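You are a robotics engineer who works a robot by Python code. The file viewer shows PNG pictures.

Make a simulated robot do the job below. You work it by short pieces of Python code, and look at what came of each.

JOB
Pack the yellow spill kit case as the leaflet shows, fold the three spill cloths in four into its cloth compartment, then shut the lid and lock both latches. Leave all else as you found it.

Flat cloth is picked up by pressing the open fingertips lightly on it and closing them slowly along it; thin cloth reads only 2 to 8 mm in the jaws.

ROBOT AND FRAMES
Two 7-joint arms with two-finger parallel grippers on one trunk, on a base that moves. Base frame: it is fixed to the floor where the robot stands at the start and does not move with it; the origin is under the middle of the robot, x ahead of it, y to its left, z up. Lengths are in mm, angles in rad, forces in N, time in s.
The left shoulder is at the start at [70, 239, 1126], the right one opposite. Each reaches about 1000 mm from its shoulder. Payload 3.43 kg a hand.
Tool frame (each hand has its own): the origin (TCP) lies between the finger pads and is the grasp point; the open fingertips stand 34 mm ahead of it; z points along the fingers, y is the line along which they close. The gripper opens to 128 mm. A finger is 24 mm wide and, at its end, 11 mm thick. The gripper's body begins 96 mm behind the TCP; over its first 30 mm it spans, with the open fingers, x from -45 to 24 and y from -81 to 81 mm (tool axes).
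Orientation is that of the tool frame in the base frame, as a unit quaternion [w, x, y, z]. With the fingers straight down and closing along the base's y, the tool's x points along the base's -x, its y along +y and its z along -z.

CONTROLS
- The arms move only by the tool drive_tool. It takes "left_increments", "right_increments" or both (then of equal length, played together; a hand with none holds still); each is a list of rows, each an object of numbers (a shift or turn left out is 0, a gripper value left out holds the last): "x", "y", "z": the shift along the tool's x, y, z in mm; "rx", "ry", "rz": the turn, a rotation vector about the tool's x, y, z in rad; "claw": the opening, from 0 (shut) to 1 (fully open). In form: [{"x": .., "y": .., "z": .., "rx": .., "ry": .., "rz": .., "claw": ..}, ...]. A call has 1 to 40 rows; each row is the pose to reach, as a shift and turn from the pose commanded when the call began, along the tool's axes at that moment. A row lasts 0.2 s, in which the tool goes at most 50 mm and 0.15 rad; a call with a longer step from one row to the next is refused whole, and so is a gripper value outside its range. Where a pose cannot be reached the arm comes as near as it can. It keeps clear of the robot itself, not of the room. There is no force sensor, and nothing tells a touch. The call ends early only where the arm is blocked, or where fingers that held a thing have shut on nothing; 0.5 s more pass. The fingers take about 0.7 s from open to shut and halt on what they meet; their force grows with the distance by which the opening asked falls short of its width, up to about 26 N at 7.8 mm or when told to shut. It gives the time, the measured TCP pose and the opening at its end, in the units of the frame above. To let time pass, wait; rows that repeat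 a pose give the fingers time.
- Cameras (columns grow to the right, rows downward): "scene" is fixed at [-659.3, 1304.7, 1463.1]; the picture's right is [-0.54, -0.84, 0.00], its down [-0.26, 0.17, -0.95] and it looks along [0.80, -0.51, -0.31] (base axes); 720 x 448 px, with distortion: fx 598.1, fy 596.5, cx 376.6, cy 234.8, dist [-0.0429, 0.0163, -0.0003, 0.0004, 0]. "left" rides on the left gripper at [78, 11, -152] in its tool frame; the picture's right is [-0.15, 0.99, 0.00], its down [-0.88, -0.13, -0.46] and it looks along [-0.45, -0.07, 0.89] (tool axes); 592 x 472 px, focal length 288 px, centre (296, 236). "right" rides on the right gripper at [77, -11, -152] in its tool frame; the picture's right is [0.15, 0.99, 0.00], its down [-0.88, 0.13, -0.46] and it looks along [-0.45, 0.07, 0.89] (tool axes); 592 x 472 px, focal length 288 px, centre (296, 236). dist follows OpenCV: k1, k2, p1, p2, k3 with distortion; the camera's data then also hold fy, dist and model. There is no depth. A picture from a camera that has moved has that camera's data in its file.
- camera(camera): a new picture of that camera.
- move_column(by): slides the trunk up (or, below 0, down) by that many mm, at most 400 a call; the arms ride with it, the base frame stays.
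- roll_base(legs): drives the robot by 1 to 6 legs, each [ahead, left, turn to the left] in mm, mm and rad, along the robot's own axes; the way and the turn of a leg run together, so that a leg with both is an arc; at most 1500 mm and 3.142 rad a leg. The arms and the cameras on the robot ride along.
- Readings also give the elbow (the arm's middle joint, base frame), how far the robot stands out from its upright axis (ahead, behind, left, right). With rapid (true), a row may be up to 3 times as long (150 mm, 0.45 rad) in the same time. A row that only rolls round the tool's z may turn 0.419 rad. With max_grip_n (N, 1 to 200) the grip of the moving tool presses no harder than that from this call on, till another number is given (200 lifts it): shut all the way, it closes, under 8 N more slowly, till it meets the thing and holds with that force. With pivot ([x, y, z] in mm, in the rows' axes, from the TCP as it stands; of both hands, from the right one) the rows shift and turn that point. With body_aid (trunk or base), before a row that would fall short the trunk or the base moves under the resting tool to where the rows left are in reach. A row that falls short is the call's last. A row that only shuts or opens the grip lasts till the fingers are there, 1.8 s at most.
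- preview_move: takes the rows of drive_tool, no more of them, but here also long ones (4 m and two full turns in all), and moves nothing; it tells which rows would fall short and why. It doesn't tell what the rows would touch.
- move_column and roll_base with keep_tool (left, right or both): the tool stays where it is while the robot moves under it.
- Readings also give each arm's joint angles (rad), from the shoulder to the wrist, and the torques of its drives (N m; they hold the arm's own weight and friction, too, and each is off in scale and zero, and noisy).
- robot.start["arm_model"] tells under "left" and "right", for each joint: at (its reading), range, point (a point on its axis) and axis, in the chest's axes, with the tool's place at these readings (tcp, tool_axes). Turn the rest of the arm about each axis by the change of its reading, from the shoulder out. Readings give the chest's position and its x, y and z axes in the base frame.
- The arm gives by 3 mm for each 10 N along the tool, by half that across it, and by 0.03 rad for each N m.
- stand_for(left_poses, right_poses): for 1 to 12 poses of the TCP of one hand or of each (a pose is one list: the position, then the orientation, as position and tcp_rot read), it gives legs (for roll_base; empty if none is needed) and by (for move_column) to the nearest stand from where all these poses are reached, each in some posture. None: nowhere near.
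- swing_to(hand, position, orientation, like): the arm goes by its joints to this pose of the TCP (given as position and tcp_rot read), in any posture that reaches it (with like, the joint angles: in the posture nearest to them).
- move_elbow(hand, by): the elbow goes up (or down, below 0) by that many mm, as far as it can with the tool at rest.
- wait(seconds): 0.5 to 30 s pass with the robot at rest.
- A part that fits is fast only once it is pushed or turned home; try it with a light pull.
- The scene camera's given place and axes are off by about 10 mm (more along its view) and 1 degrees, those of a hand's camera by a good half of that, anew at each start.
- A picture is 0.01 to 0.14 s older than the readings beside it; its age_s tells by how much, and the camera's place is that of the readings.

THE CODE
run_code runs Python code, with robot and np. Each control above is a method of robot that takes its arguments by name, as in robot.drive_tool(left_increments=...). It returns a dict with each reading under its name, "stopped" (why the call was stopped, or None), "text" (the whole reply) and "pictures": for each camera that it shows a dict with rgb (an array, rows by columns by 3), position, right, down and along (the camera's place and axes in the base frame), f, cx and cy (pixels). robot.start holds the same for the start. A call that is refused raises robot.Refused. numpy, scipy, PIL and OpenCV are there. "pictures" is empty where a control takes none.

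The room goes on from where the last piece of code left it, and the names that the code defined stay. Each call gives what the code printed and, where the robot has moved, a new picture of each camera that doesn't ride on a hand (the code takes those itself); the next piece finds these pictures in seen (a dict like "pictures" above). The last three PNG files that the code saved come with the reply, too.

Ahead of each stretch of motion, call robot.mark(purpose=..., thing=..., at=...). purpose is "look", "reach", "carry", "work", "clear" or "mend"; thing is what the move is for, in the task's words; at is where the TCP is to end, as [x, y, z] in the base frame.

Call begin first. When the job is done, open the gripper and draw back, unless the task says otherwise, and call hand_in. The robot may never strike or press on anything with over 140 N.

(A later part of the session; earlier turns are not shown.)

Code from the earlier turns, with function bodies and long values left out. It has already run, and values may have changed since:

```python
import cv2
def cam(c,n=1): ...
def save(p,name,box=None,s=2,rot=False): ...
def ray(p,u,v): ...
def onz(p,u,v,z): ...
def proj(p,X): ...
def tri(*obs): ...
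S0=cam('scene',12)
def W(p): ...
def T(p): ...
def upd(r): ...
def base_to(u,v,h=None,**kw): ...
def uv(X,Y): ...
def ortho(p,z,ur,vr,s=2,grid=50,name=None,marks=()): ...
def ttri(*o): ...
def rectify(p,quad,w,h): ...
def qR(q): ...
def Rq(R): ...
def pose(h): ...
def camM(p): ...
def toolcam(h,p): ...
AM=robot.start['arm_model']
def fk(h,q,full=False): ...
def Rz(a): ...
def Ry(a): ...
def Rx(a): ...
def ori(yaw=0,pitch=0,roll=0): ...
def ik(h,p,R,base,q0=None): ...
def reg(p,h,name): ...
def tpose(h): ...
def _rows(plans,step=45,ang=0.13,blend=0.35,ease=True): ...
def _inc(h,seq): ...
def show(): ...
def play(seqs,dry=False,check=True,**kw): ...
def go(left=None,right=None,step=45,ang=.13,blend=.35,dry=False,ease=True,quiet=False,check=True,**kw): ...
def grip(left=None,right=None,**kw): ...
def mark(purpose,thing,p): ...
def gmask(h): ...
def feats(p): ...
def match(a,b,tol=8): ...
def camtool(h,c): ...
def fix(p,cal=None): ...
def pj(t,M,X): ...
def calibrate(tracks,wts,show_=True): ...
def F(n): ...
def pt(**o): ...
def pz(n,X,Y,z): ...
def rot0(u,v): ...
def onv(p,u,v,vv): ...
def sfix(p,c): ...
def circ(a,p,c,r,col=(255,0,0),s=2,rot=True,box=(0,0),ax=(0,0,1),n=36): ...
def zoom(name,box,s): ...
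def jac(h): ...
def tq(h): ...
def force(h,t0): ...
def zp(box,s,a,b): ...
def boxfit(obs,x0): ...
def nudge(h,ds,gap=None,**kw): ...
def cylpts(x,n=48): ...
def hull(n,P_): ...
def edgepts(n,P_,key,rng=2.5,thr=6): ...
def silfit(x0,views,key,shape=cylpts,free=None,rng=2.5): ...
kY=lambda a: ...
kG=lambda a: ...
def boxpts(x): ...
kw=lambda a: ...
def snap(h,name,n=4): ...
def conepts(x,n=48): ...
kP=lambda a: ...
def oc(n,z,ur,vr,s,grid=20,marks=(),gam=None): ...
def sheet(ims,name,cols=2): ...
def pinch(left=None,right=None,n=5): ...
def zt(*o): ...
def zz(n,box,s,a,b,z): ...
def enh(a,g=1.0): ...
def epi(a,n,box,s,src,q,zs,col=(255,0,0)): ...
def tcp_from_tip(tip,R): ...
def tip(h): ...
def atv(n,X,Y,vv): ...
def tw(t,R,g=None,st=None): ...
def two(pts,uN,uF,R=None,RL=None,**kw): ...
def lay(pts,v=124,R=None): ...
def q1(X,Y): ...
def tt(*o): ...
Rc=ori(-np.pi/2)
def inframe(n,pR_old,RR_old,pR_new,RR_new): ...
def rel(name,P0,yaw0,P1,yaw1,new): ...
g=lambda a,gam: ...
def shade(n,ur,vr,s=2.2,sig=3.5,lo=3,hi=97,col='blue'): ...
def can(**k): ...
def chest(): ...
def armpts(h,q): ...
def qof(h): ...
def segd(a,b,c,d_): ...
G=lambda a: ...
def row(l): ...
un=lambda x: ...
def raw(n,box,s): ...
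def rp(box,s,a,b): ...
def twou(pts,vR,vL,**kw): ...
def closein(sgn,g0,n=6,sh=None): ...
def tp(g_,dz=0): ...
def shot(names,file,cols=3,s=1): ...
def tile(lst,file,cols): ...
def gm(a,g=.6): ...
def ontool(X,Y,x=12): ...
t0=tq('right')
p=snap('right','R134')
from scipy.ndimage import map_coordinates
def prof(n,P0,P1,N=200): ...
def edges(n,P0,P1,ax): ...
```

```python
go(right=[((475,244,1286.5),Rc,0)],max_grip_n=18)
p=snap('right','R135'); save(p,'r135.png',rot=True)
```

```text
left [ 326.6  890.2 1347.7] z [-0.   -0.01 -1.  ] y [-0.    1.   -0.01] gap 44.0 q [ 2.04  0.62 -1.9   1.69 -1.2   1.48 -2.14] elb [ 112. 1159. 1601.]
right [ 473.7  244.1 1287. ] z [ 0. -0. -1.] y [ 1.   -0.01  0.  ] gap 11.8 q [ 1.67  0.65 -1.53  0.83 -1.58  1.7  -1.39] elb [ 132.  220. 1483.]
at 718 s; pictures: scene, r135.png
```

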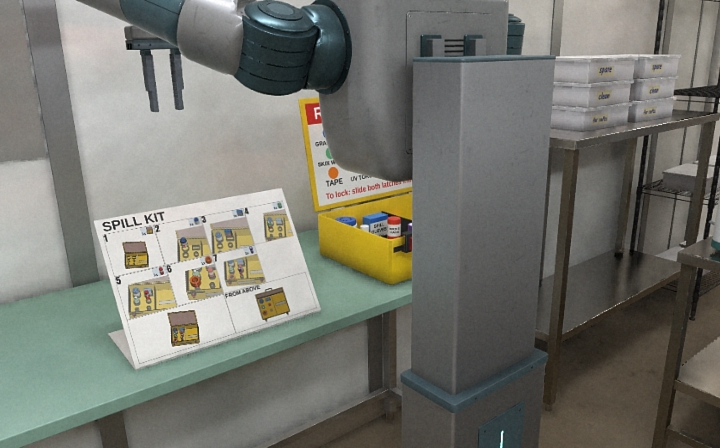

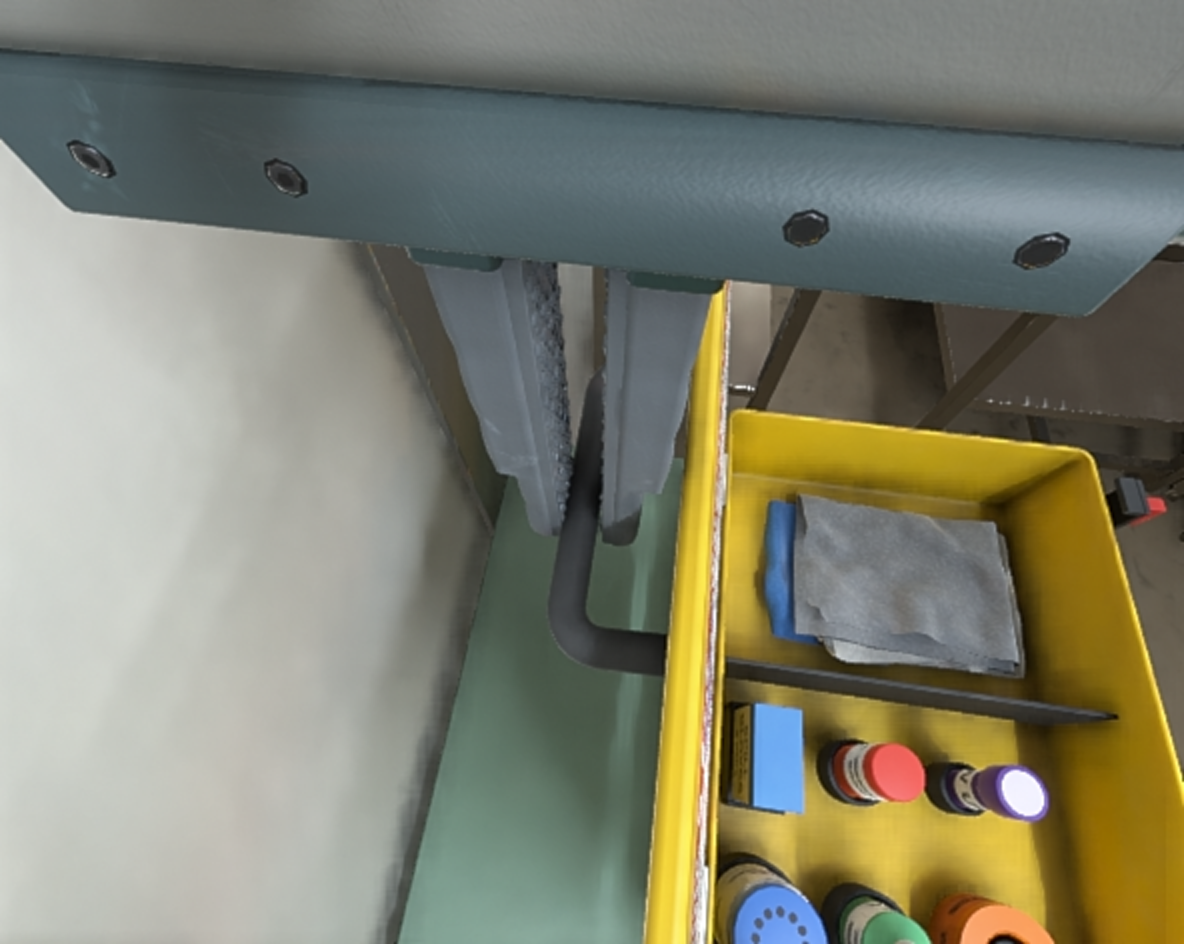

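```python
for nm,a,b in [('bags',(895,771),(1594,1270)),('torch',(1022,792),(1589,1322))]:
    print(nm,pt(R135=a,R107=((b[0]-1184)*2+.5,(b[1]-944)*2+.5)))
print('gran',pt(R132=(745,912),R26=((887-592)*2+.5,(717-472)*2+.5)))
print('wash',pt(R132=(854,931),R26=((876-592)*2+.5,(771-472)*2+.5)))
print('glove corner',pt(R135=(803,708),R26=((981-592)*2,(738-472)*2)))
H=np.array([382.0,986.0]); P0,R0_=tpose('right'); bar0=P0[[0,2]]-[0,17]
rad=np.linalg.norm(bar0-H); a0=np.arctan2(*(bar0-H)); a1=-np.arccos((1027.0-H[1])/rad)
print(rad,np.degrees([a0,a1]))
w=np.array([.35,.7]+[1]*12+[.85,.7,.5,.35,.22,.12]); ang=a0+(a1-a0)*np.cumsum(w)/w.sum()
arc=[(np.array([H[0]+rad*np.sin(a),244+(rad*np.sin(a0)-rad*np.sin(a))*0.005,H[1]+rad*np.cos(a)+17]),Rc,None) for a in ang]
print(np.array([a[0] for a in arc]).round(1))
play({'right':arc},dry=True)
```

```text
bags (array([242. , 296.5, 950.4]), [0.0, 0.0])
torch (array([161.5, 298. , 965.7]), [0.5, 0.5])
gran (array([329. , 407.1, 959.8]), [1.0, 1.0])
wash (array([243.9, 408.7, 957.6]), [0.7, 0.7])
glove corner (array([313. , 264.1, 964.8]), [0.4, 0.4])
298.4454247531153 [ 17.9 -82.1]
[[ 462.7  244.1 1290.3]
 [ 440.2  244.2 1295.7]
 [ 407.6  244.3 1300.3]
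 [ 374.6  244.5 1301.4]
 [ 341.8  244.7 1298.7]
 [ 309.4  244.8 1292.5]
 [ 277.9  245.  1282.7]
 [ 247.7  245.1 1269.5]
 [ 219.1  245.3 1253.1]
 [ 192.5  245.4 1233.6]
 [ 168.2  245.5 1211.3]
 [ 146.6  245.6 1186.4]
 [ 127.8  245.7 1159.3]
 [ 112.1  245.8 1130.3]
 [ 101.3  245.9 1104.4]
 [  94.3  245.9 1082.4]
 [  90.4  245.9 1066.4]
 [  88.1  245.9 1055.1]
 [  87.   245.9 1047.9]
 [  86.4  245.9 1044. ]]
20 rows: every row is in reach
at 718 s; pictures: scene
```

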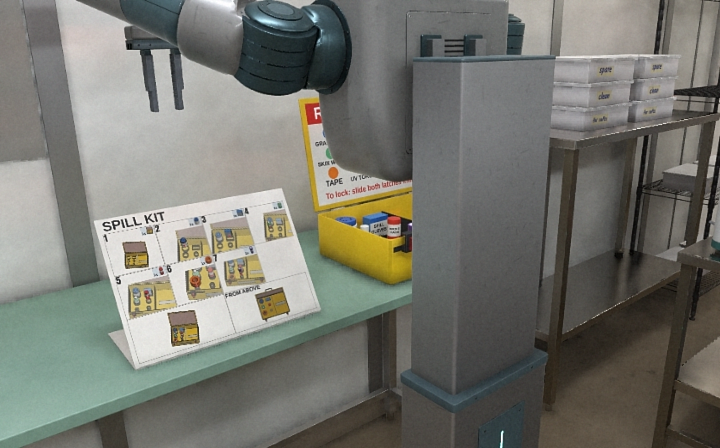

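```python
mark('work','lid',arc[-1][0])
r=play({'right':arc}); show(); print(r['stopped'])
p=snap('right','R136'); save(p,'r136.png',rot=True)
```

```text
left [ 327.8  891.1 1346.3] z [-0.   -0.01 -1.  ] y [-0.    1.   -0.01] gap 44.0 q [ 2.04  0.62 -1.9   1.69 -1.2   1.48 -2.14] elb [ 113. 1158. 1601.]
right [  94.2  245.7 1053.4] z [ 0.03  0.01 -1.  ] y [ 1.   -0.    0.03] gap 12.0 q [ 1.25  1.46 -1.73  2.23 -1.93  1.2  -0.73] elb [-154.   34. 1415.]
None
at 723 s; pictures: scene, r136.png
```

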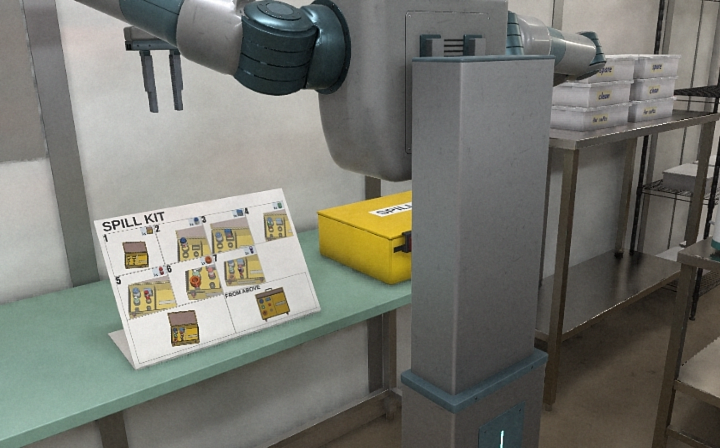

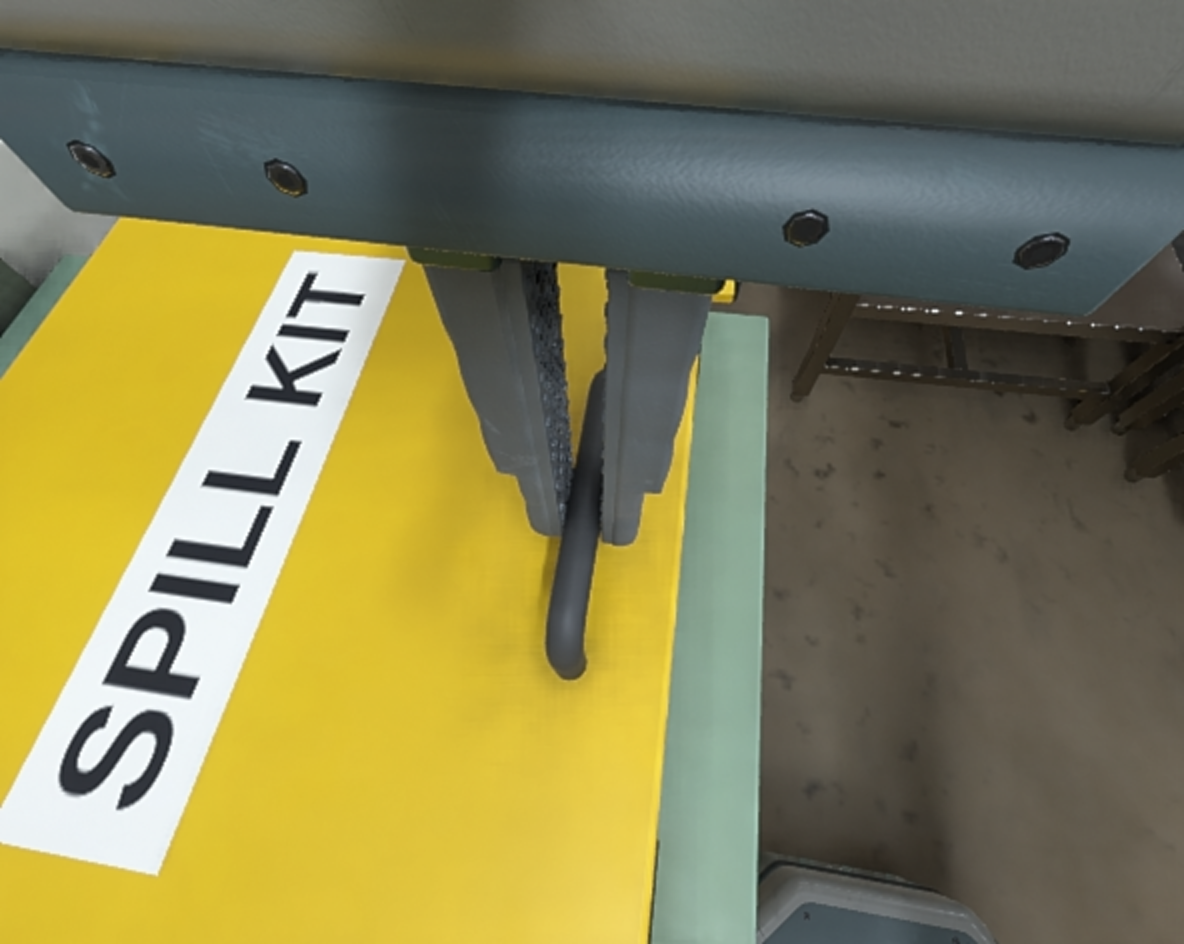

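```python
r=robot.camera(camera='scene'); print(r['text'][:1200])
print(tpose('right')[0],tq('right'))
ims=[robot.camera(camera='scene')['pictures']['scene']['rgb'].astype(float) for i in range(6)]
a=np.mean(ims,0).astype(np.uint8)
tile([cv2.resize(a[180:295,305:425],None,fx=7,fy=7,interpolation=cv2.INTER_CUBIC),cv2.resize(S0['rgb'][180:295,305:425],None,fx=7,fy=7,interpolation=cv2.INTER_CUBIC)],'sc1.png',2)
p=snap('left','L117'); save(p,'l117.png',rot=True)
for z in (995,1000,1005): print(z,pz('R136',686,560,z),pz('R136',655,880,z),pz('R136',568,668,z))
```

```text
taken
[  94.22  245.73 1053.4 ] [-2.98  7.48 -4.73  2.08  2.76  3.09 -0.34]
995 [ 60.4 252.6 995. ] [ 62.2 351.2 995. ] [ 97.3 296.2 995. ]
1000 [  60.8  254.3 1000. ] [  62.6  350.5 1000. ] [  96.8  296.8 1000. ]
1005 [  61.2  256.  1005. ] [  63.   349.8 1005. ] [  96.3  297.4 1005. ]
at 723 s; pictures: sc1.png, l117.png
```

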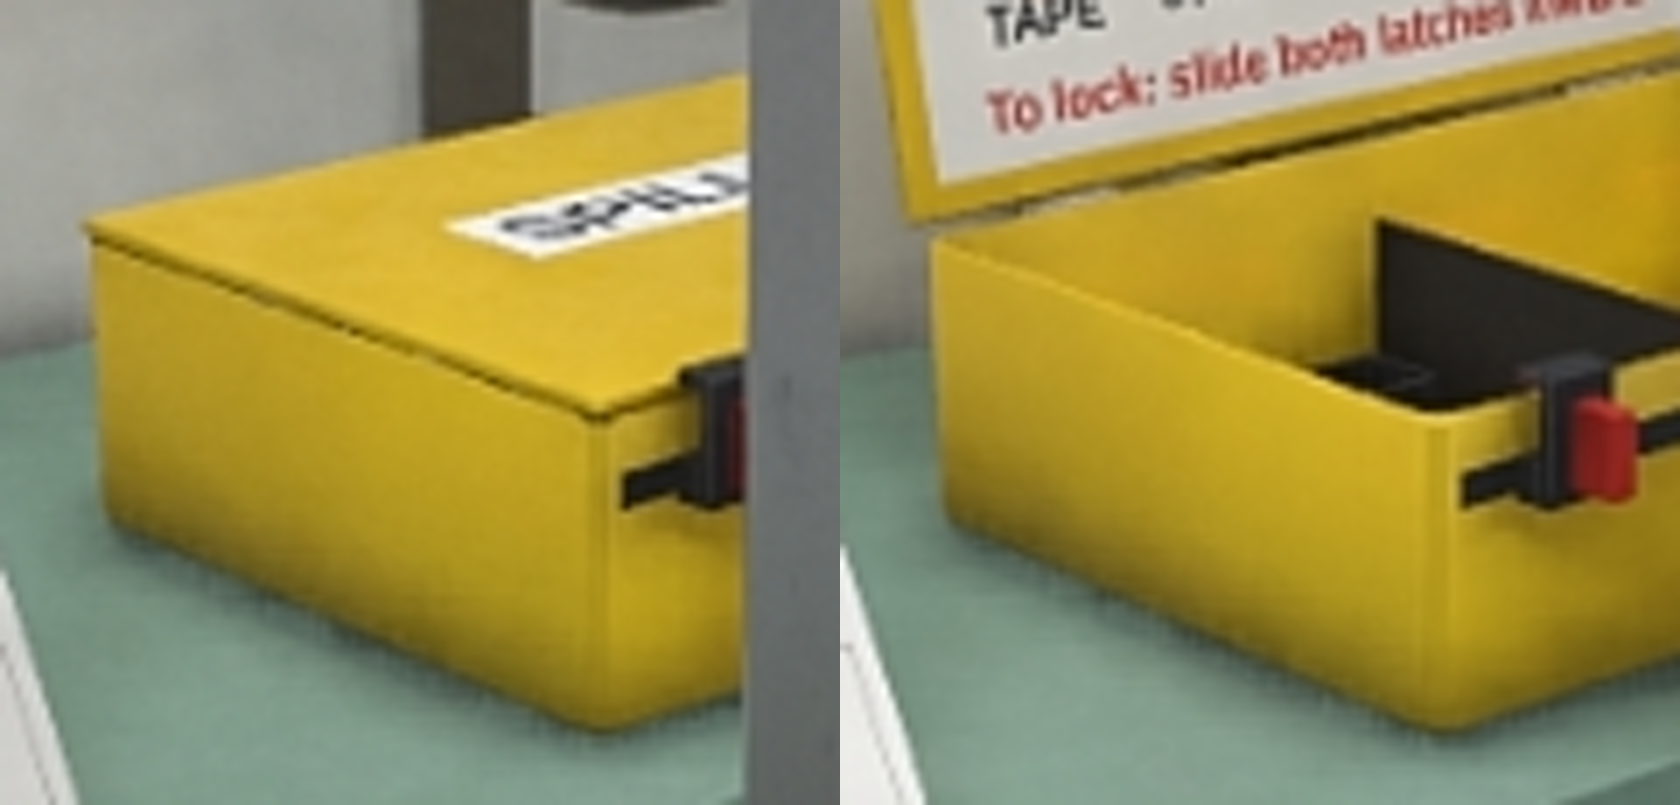

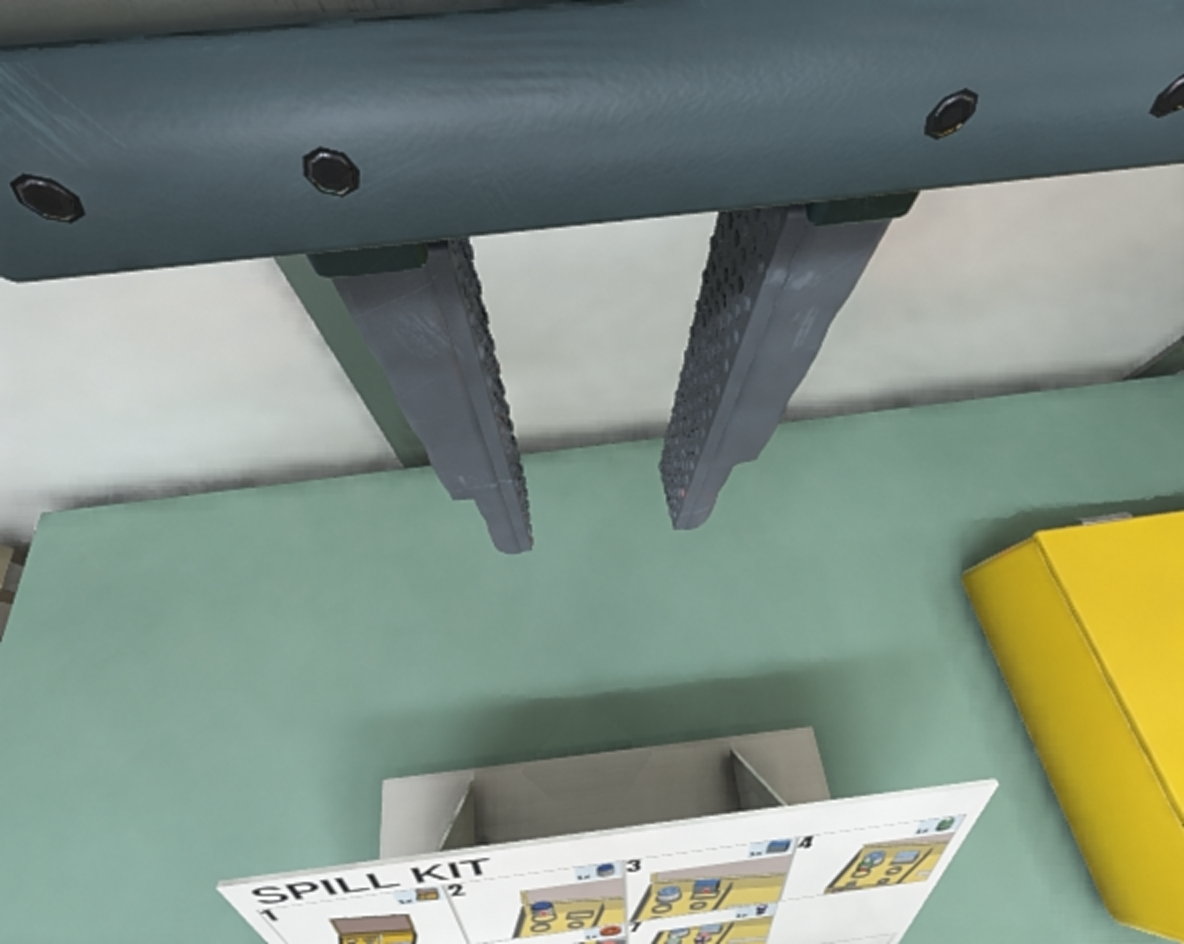

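```python
mark('clear','lid handle',(90,240,1100))
P,R=tpose('right')
seq=[(P+[4,0,5],R,24),(P+[7,0,8],R,40),(P+[7,0,10],R,40),(P+[7,0,25],R,40),(P+[6,-2,48],R,40),(P+[4,-6,66],R,40)]
play({'right':seq}); show()
p=snap('right','R137'); save(p,'r137.png',rot=True)
```

```text
left [ 326.9  889.5 1348. ] z [-0. -0. -1.] y [-0.  1. -0.] gap 44.0 q [ 2.04  0.62 -1.9   1.69 -1.2   1.49 -2.14] elb [ 113. 1158. 1601.]
right [  94.3  238.1 1108.3] z [ 0.  0. -1.] y [1.   0.01 0.  ] gap 39.9 q [ 1.33  1.5  -1.63  2.26 -1.78  1.34 -0.8 ] elb [-165.   32. 1427.]
at 725 s; pictures: scene, r137.png
```

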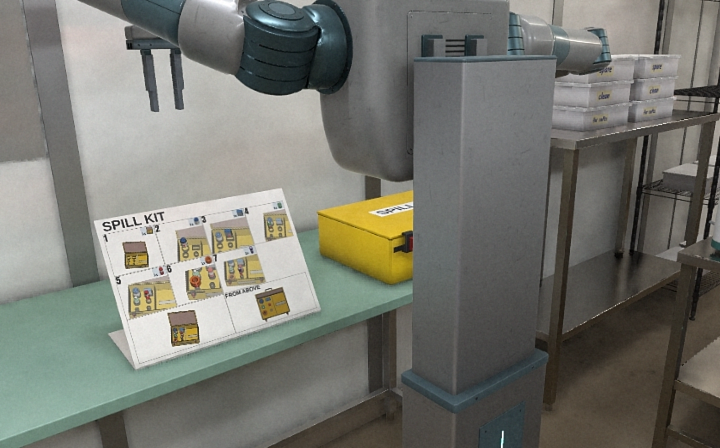

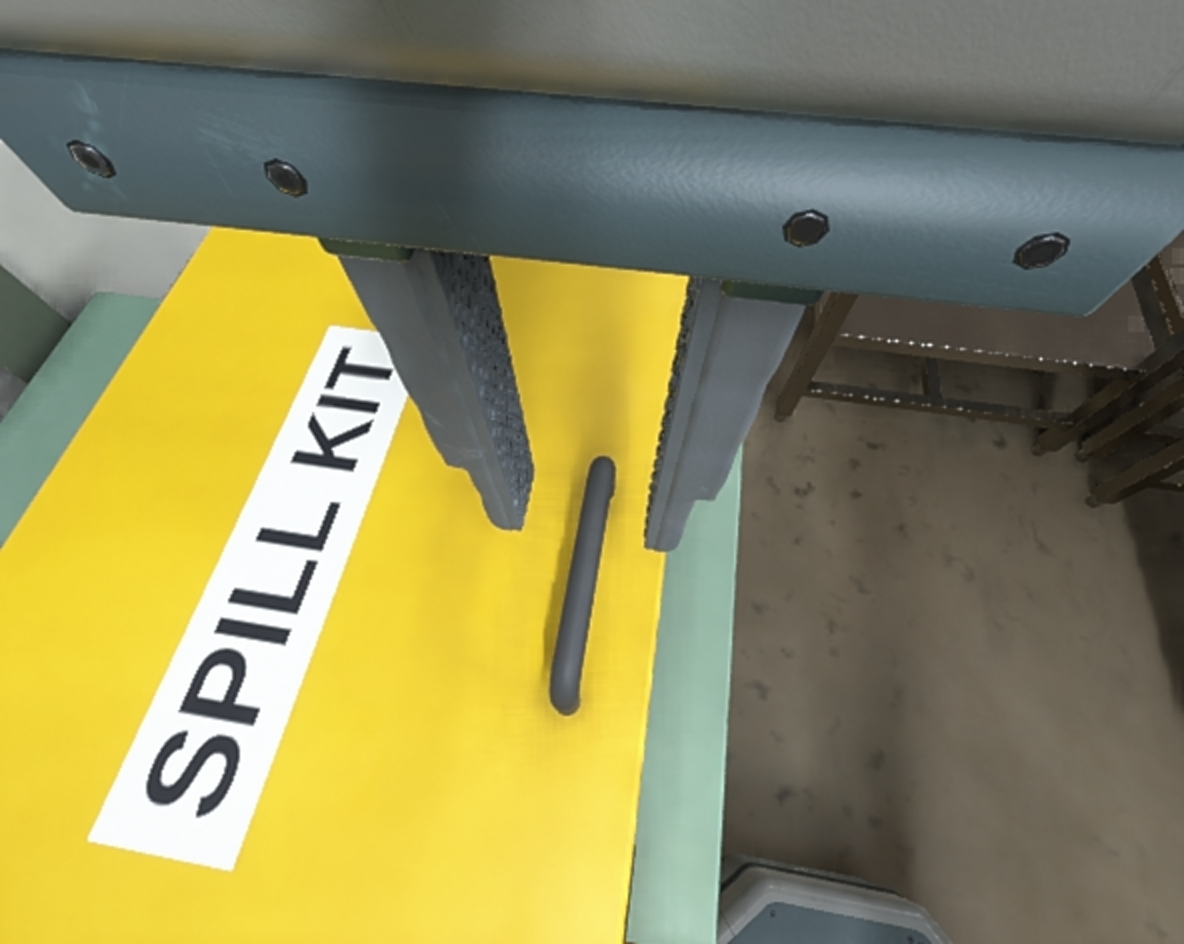

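```python
Lw=[((130,590,1270),ori(0),20),((23,450,1062),ori(0),0)]
Rw=[((50,120,1110),Rc,20),((20,37,1062),Rc,0)]
go(left=Lw,right=Rw,dry=True)
q=np.array(qof('left'))
for p in [(230,740,1310),(130,590,1270),(23,450,1062),(23,450,994),(23,392,994)]:
    q,e,m,el=ik('left',p,ori(0),(-291.5,697,1444),q); print(p,q.round(2),e,m,el)
q=np.array(qof('right'))
for p in [(50,120,1110),(20,37,1062),(20,37,994),(20,95,994)]:
    q,e,m,el=ik('right',p,Rc,(-291.5,697,1444),q); print(p,q.round(2),e,m,el)
print(AM['left']['range'])
```

```text
16 rows: every row is in reach
(230, 740, 1310) [ 1.97  0.38 -1.8   1.91 -1.24  1.39 -1.69] 0.0 0.6 [ 160. 1067. 1597.]
(130, 590, 1270) [ 1.9   0.03 -1.73  1.93 -1.3   1.32 -1.3 ] 0.0 0.43 [ 187.  915. 1580.]
(23, 450, 1062) [ 1.24 -0.34 -1.73  1.68 -1.88  1.56 -1.09] 0.0 0.06 [ 151.  763. 1313.]
(23, 450, 994) [ 1.05 -0.31 -1.76  1.6  -2.06  1.57 -1.18] 0.0 0.09 [ 124.  773. 1245.]
(23, 392, 994) [ 0.85 -0.37 -1.57  1.47 -2.28  1.71 -1.36] 19.9 0.03 [  71.  750. 1189.]
(50, 120, 1110) [ 1.14  1.74 -1.5   2.11 -1.7   1.23 -1.18] 0.0 0.41 [-254.   29. 1462.]
(20, 37, 1062) [ 0.94  1.78 -1.51  1.89 -1.63  1.01 -1.44] 0.0 0.62 [-265.   31. 1479.]
(20, 37, 994) [ 0.75  1.69 -1.49  1.81 -1.68  0.84 -1.4 ] 0.0 0.7 [-230.   27. 1458.]
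(20, 95, 994) [ 0.67  1.67 -1.42  1.97 -1.82  0.86 -1.17] 0.0 0.55 [-223.   27. 1456.]
[[-1.15192, 2.96706], [-0.40143, 2.56563], [-2.56563, 2.56563], [0.03491, 2.51327], [-2.86234, 2.86234], [-2.00713, 2.00713], [-3.00197, 3.00197]]
at 725 s; pictures: scene
```

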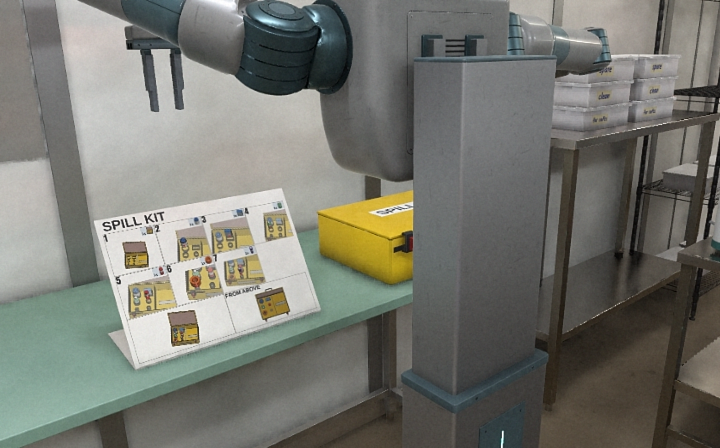

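```python
B=(-365.5,497,1444)
q=np.array(qof('left'))
for p in [(150,570,1270),(23,450,1062),(23,450,994),(23,385,994)]:
    q,e,m,el=ik('left',p,ori(0),B,q); print(p,q.round(2),e,m,el)
q=np.array(qof('right'))
for p in [(20,37,1062),(20,37,994),(20,100,994)]:
    q,e,m,el=ik('right',p,Rc,B,q); print(p,q.round(2),e,m,el)
q=np.array(qof('right'))
for p in [(20,64,1062),(20,64,994),(20,110,994)]:
    q,e,m,el=ik('right',p,ori(0),B,q); print('yaw0',p,q.round(2),e,m,el)
```

```text
(150, 570, 1270) [ 1.89  0.46 -1.81  1.99 -1.34  1.38 -1.67] 0.0 0.52 [  86.  897. 1564.]
(23, 450, 1062) [ 1.42  0.13 -1.87  2.08 -1.85  1.37 -1.15] 0.0 0.44 [ 129.  762. 1374.]
(23, 450, 994) [ 1.26  0.15 -1.89  1.99 -2.    1.38 -1.21] 0.0 0.52 [ 112.  767. 1306.]
(23, 385, 994) [ 1.24  0.   -1.85  1.85 -1.97  1.41 -1.22] 0.0 0.4 [ 108.  705. 1297.]
(20, 37, 1062) [ 1.12  1.47 -1.56  2.21 -1.88  1.26 -0.78] 0.0 0.3 [-225. -166. 1412.]
(20, 37, 994) [ 0.92  1.4  -1.51  2.12 -1.99  1.14 -0.76] 0.0 0.4 [-209. -160. 1382.]
(20, 100, 994) [ 0.9   1.29 -1.49  2.21 -2.07  1.24 -0.58] 0.0 0.31 [-176. -146. 1354.]
yaw0 (20, 64, 1062) [ 1.17  1.42 -1.61  2.25 -1.9   1.28 -2.26] 0.0 0.26 [-207. -162. 1406.]
yaw0 (20, 64, 994) [ 0.99  1.36 -1.6   2.16 -2.03  1.16 -2.24] 0.0 0.35 [-192. -155. 1377.]
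yaw0 (20, 110, 994) [ 0.97  1.27 -1.58  2.22 -2.08  1.23 -2.11] 0.0 0.29 [-165. -143. 1357.]
at 725 s; pictures: none, as the robot has not moved
```

```python
robot.mark(purpose='reach',thing='latches',at=[float(x) for x in W((20,37,994)).round()])
base_to(-365.5,497,0.121); show()
Lw=[((140,560,1240),ori(0),20),((23,450,1062),ori(0),0)]
P=tpose('right')[0]; tgt=np.array([20,37,1062.])
Rw=[((P+tgt)/2,Rc,20),(tgt,Rc,0)]
go(left=Lw,right=Rw,max_grip_n=200)
p=snap('left','L118'); save(p,'l118.png',rot=True)
p=snap('right','R138'); save(p,'r138.png',rot=True)
```

```text
base [-364.5   498.81    0.  ] 0.128
left [ 253.4  696.7 1347.4] z [-0.   -0.01 -1.  ] y [-0.01  1.   -0.01] gap 44.0 q [ 2.04  0.62 -1.9   1.69 -1.2   1.49 -2.14] elb [  36.  962. 1601.]
right [  27.    42.7 1108.5] z [ 0.  0. -1.] y [1.   0.02 0.  ] gap 39.9 q [ 1.33  1.5  -1.63  2.26 -1.78  1.35 -0.8 ] elb [-231. -167. 1427.]
left [  22.6  450.3 1061.7] z [ 0.  0. -1.] y [-0.  1.  0.] gap 0.0 q [ 1.63  0.05 -2.07  2.09 -1.78  1.11 -1.06] elb [ 135.  730. 1455.]
right [  19.6   36.1 1061.6] z [ 0. -0. -1.] y [ 1. -0.  0.] gap 0.0 q [ 1.24  1.48 -1.69  2.22 -1.88  1.24 -0.77] elb [-227. -165. 1418.]
at 731 s; pictures: scene, l118.png, r138.png
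```

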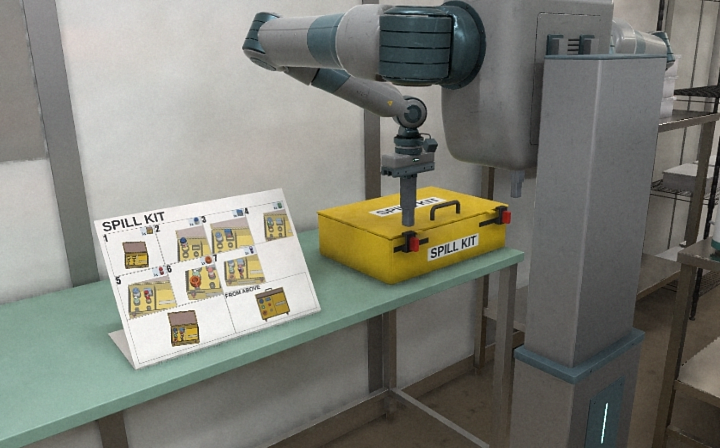

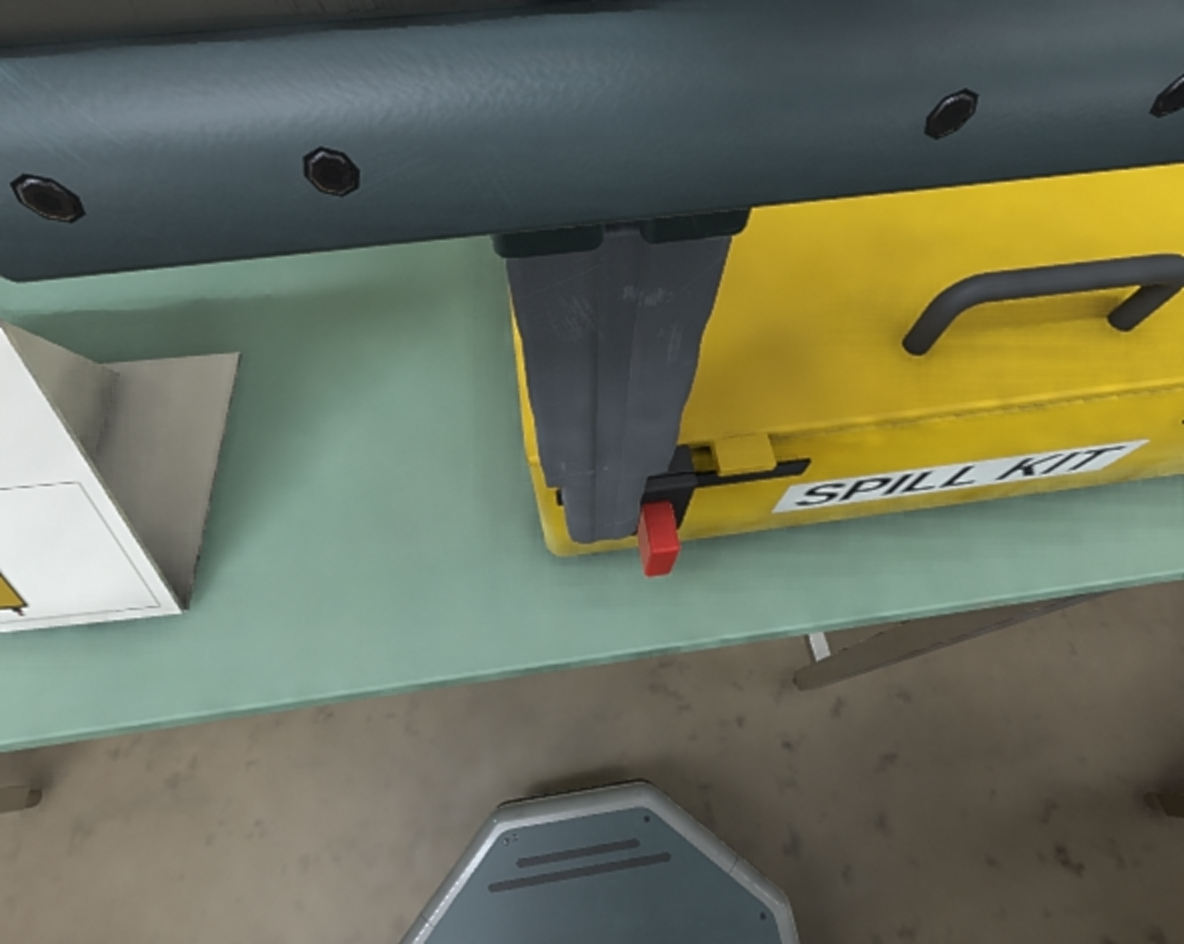

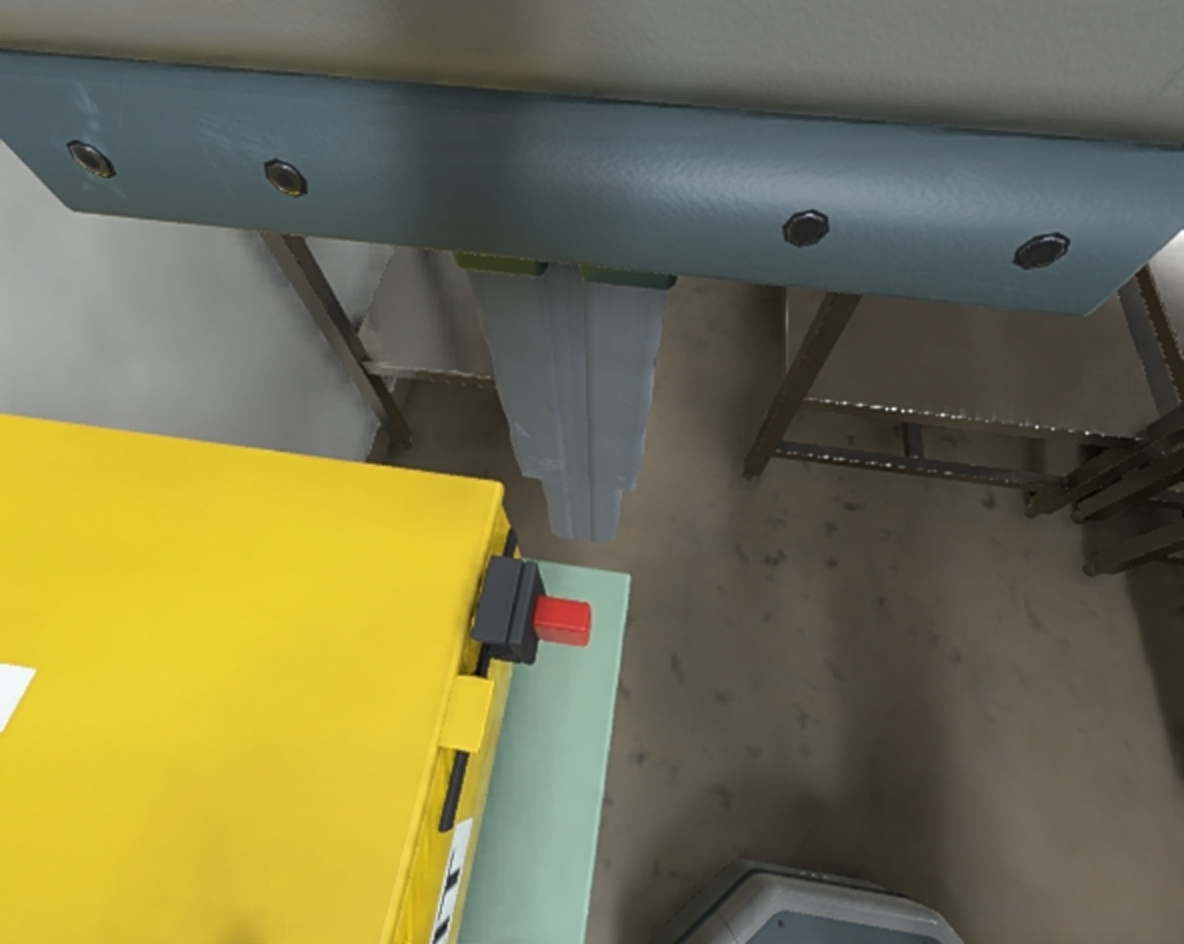

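```python
tile([oc('L118',985,(0,100),(330,480),6,grid=10),oc('R138',985,(0,100),(10,160),6,grid=10),oc('L118',992,(0,100),(330,480),6,grid=10),oc('R138',992,(0,100),(10,160),6,grid=10)],'lat_d.png',2)
tile([gm(zoom('L118',(290,195,420,300),7)),gm(zoom('R138',(195,260,325,400),7))],'lat_e.png',2)
```

```text
at 731 s; pictures: lat_d.png, lat_e.png
```

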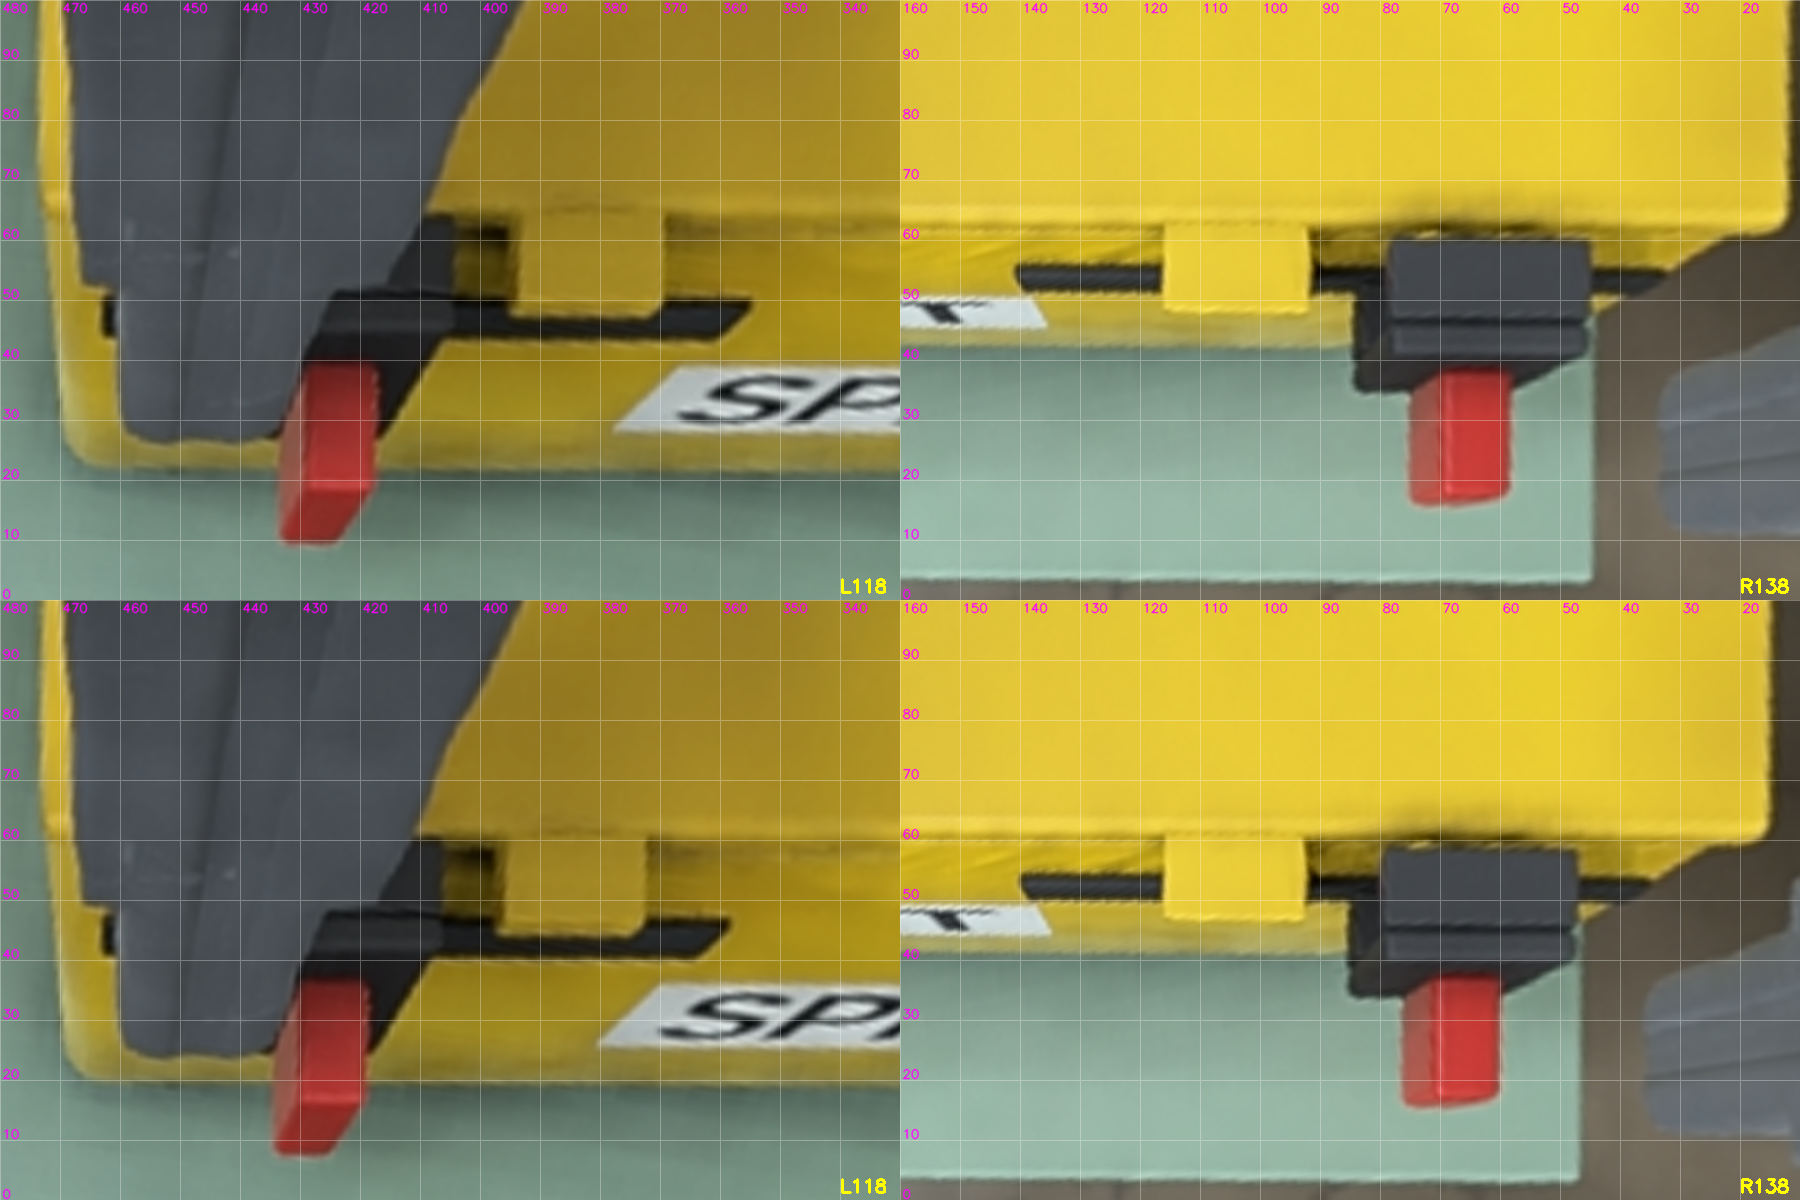

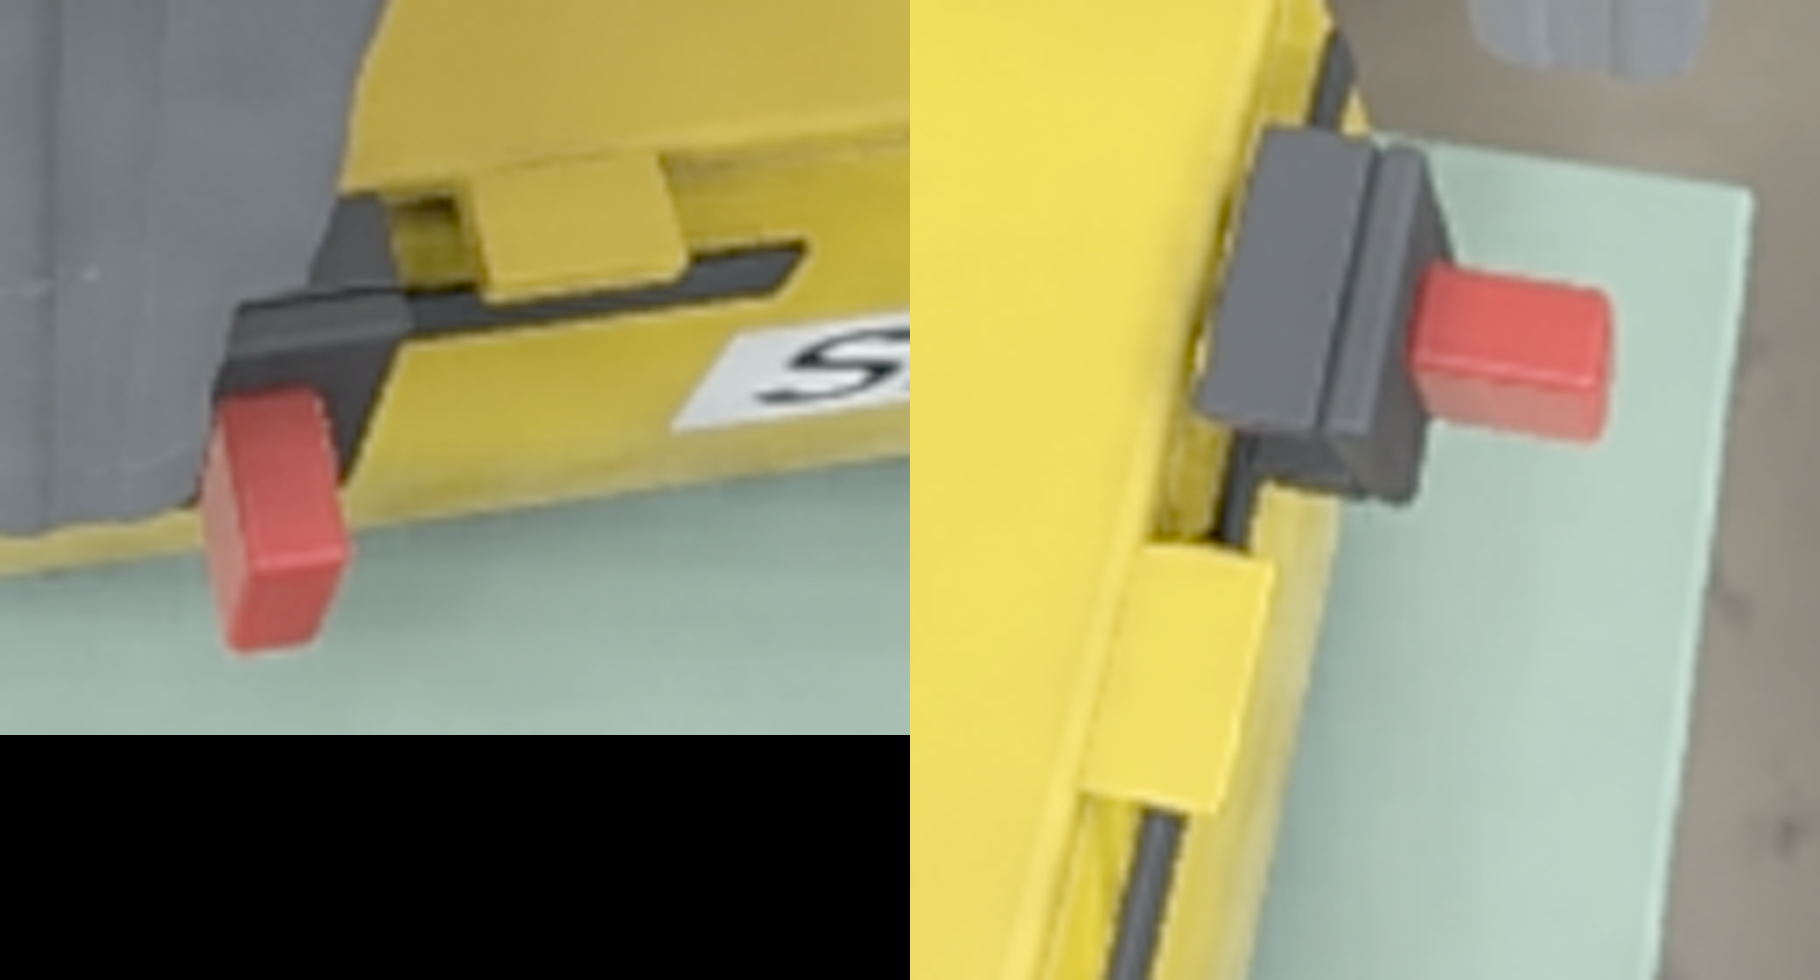

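```python
go(left=[((23,447,995),ori(0))],right=[((20,39,995),Rc)],step=28)
tL=tq('left'); tR=tq('right')
p=snap('left','L119'); p=snap('right','R139')
tile([gm(zoom('L119',(230,170,430,330),4),.7),gm(zoom('R139',(190,200,390,400),4),.7)],'lat_f.png',2)
```

```text
left [ 22.8 446.9 995. ] z [ 0.  0. -1.] y [0. 1. 0.] gap 0.0 q [ 1.52  0.02 -2.16  2.   -1.9   1.07 -1.07] elb [ 133.  717. 1405.]
right [ 20.   39.3 995.3] z [ 0.  0. -1.] y [ 1. -0.  0.] gap 0.0 q [ 1.12  1.4  -1.74  2.14 -2.    1.11 -0.72] elb [-203. -159. 1396.]
at 733 s; pictures: scene, lat_f.png
```

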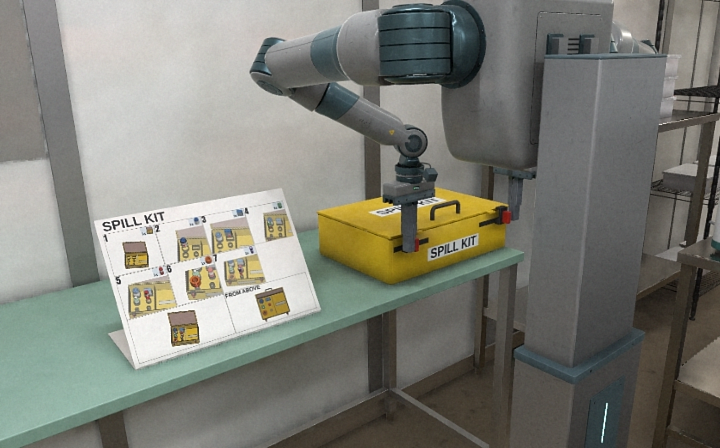

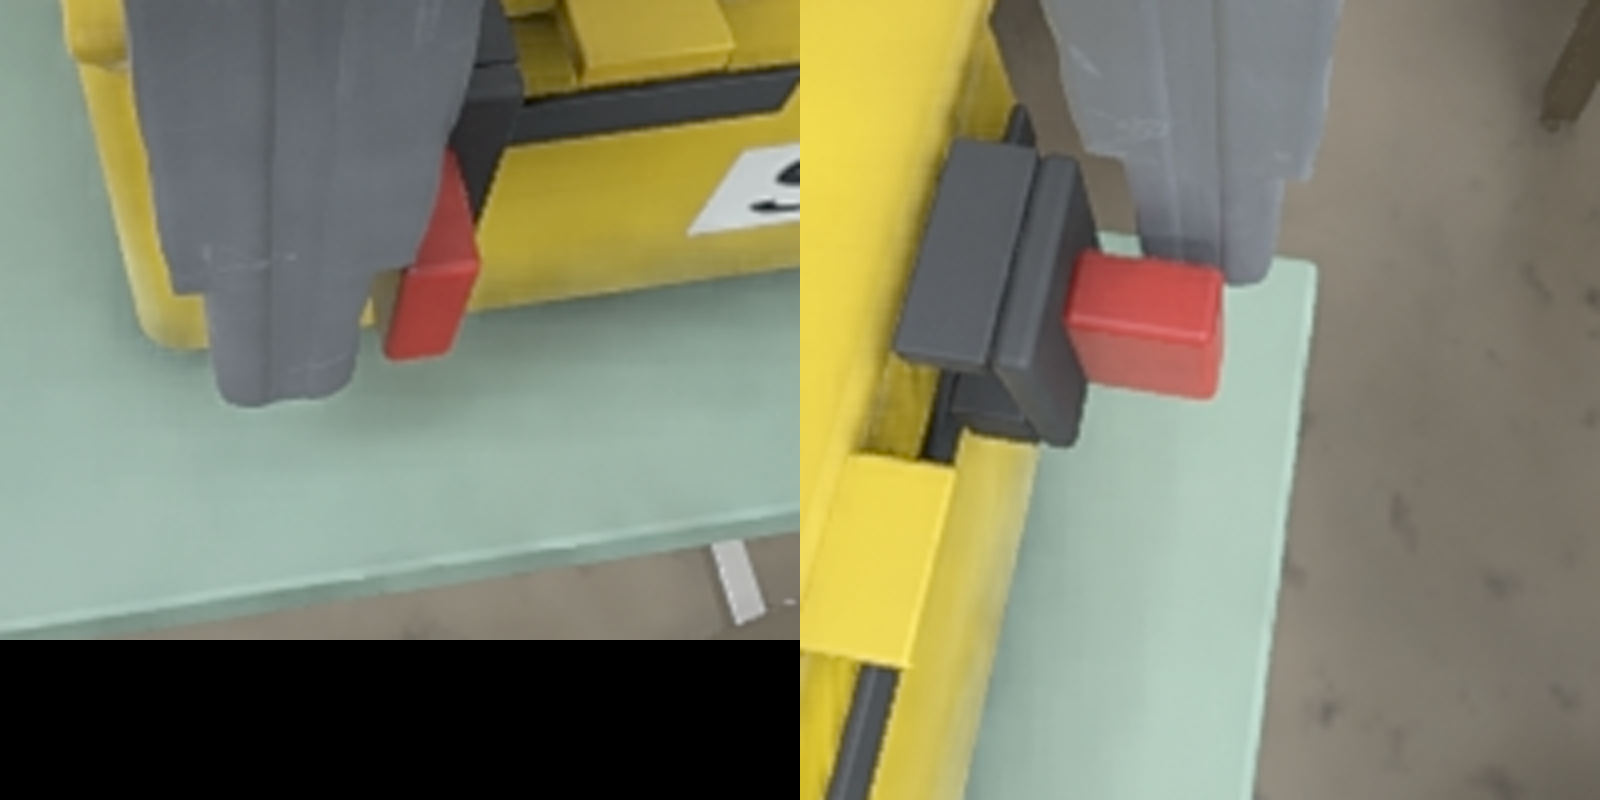

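```python
mark('work','latches',(20,88,995))
go(left=[((22.8,419,995),ori(0))],right=[((20,67,995),Rc)],step=8)
print(force('left',tL),force('right',tR))
p=snap('left','L120'); p=snap('right','R140')
tile([gm(zoom('L120',(230,150,430,330),4),.7),gm(zoom('R140',(190,200,390,400),4),.7)],'lat_g.png',2)
```

```text
left [ 23.3 420.7 995.4] z [-0.    0.01 -1.  ] y [0.   1.   0.01] gap 0.0 q [ 1.51 -0.04 -2.14  1.94 -1.86  1.08 -1.08] elb [ 131.  694. 1401.]
right [ 21.3  62.1 996. ] z [-0.   -0.01 -1.  ] y [ 1.  0. -0.] gap 0.0 q [ 1.12  1.36 -1.73  2.17 -2.03  1.15 -0.65] elb [-186. -154. 1388.]
[ 1.2 -8.2 -4.4] [-2.2 13.5 -0.5]
at 734 s; pictures: scene, lat_g.png
```

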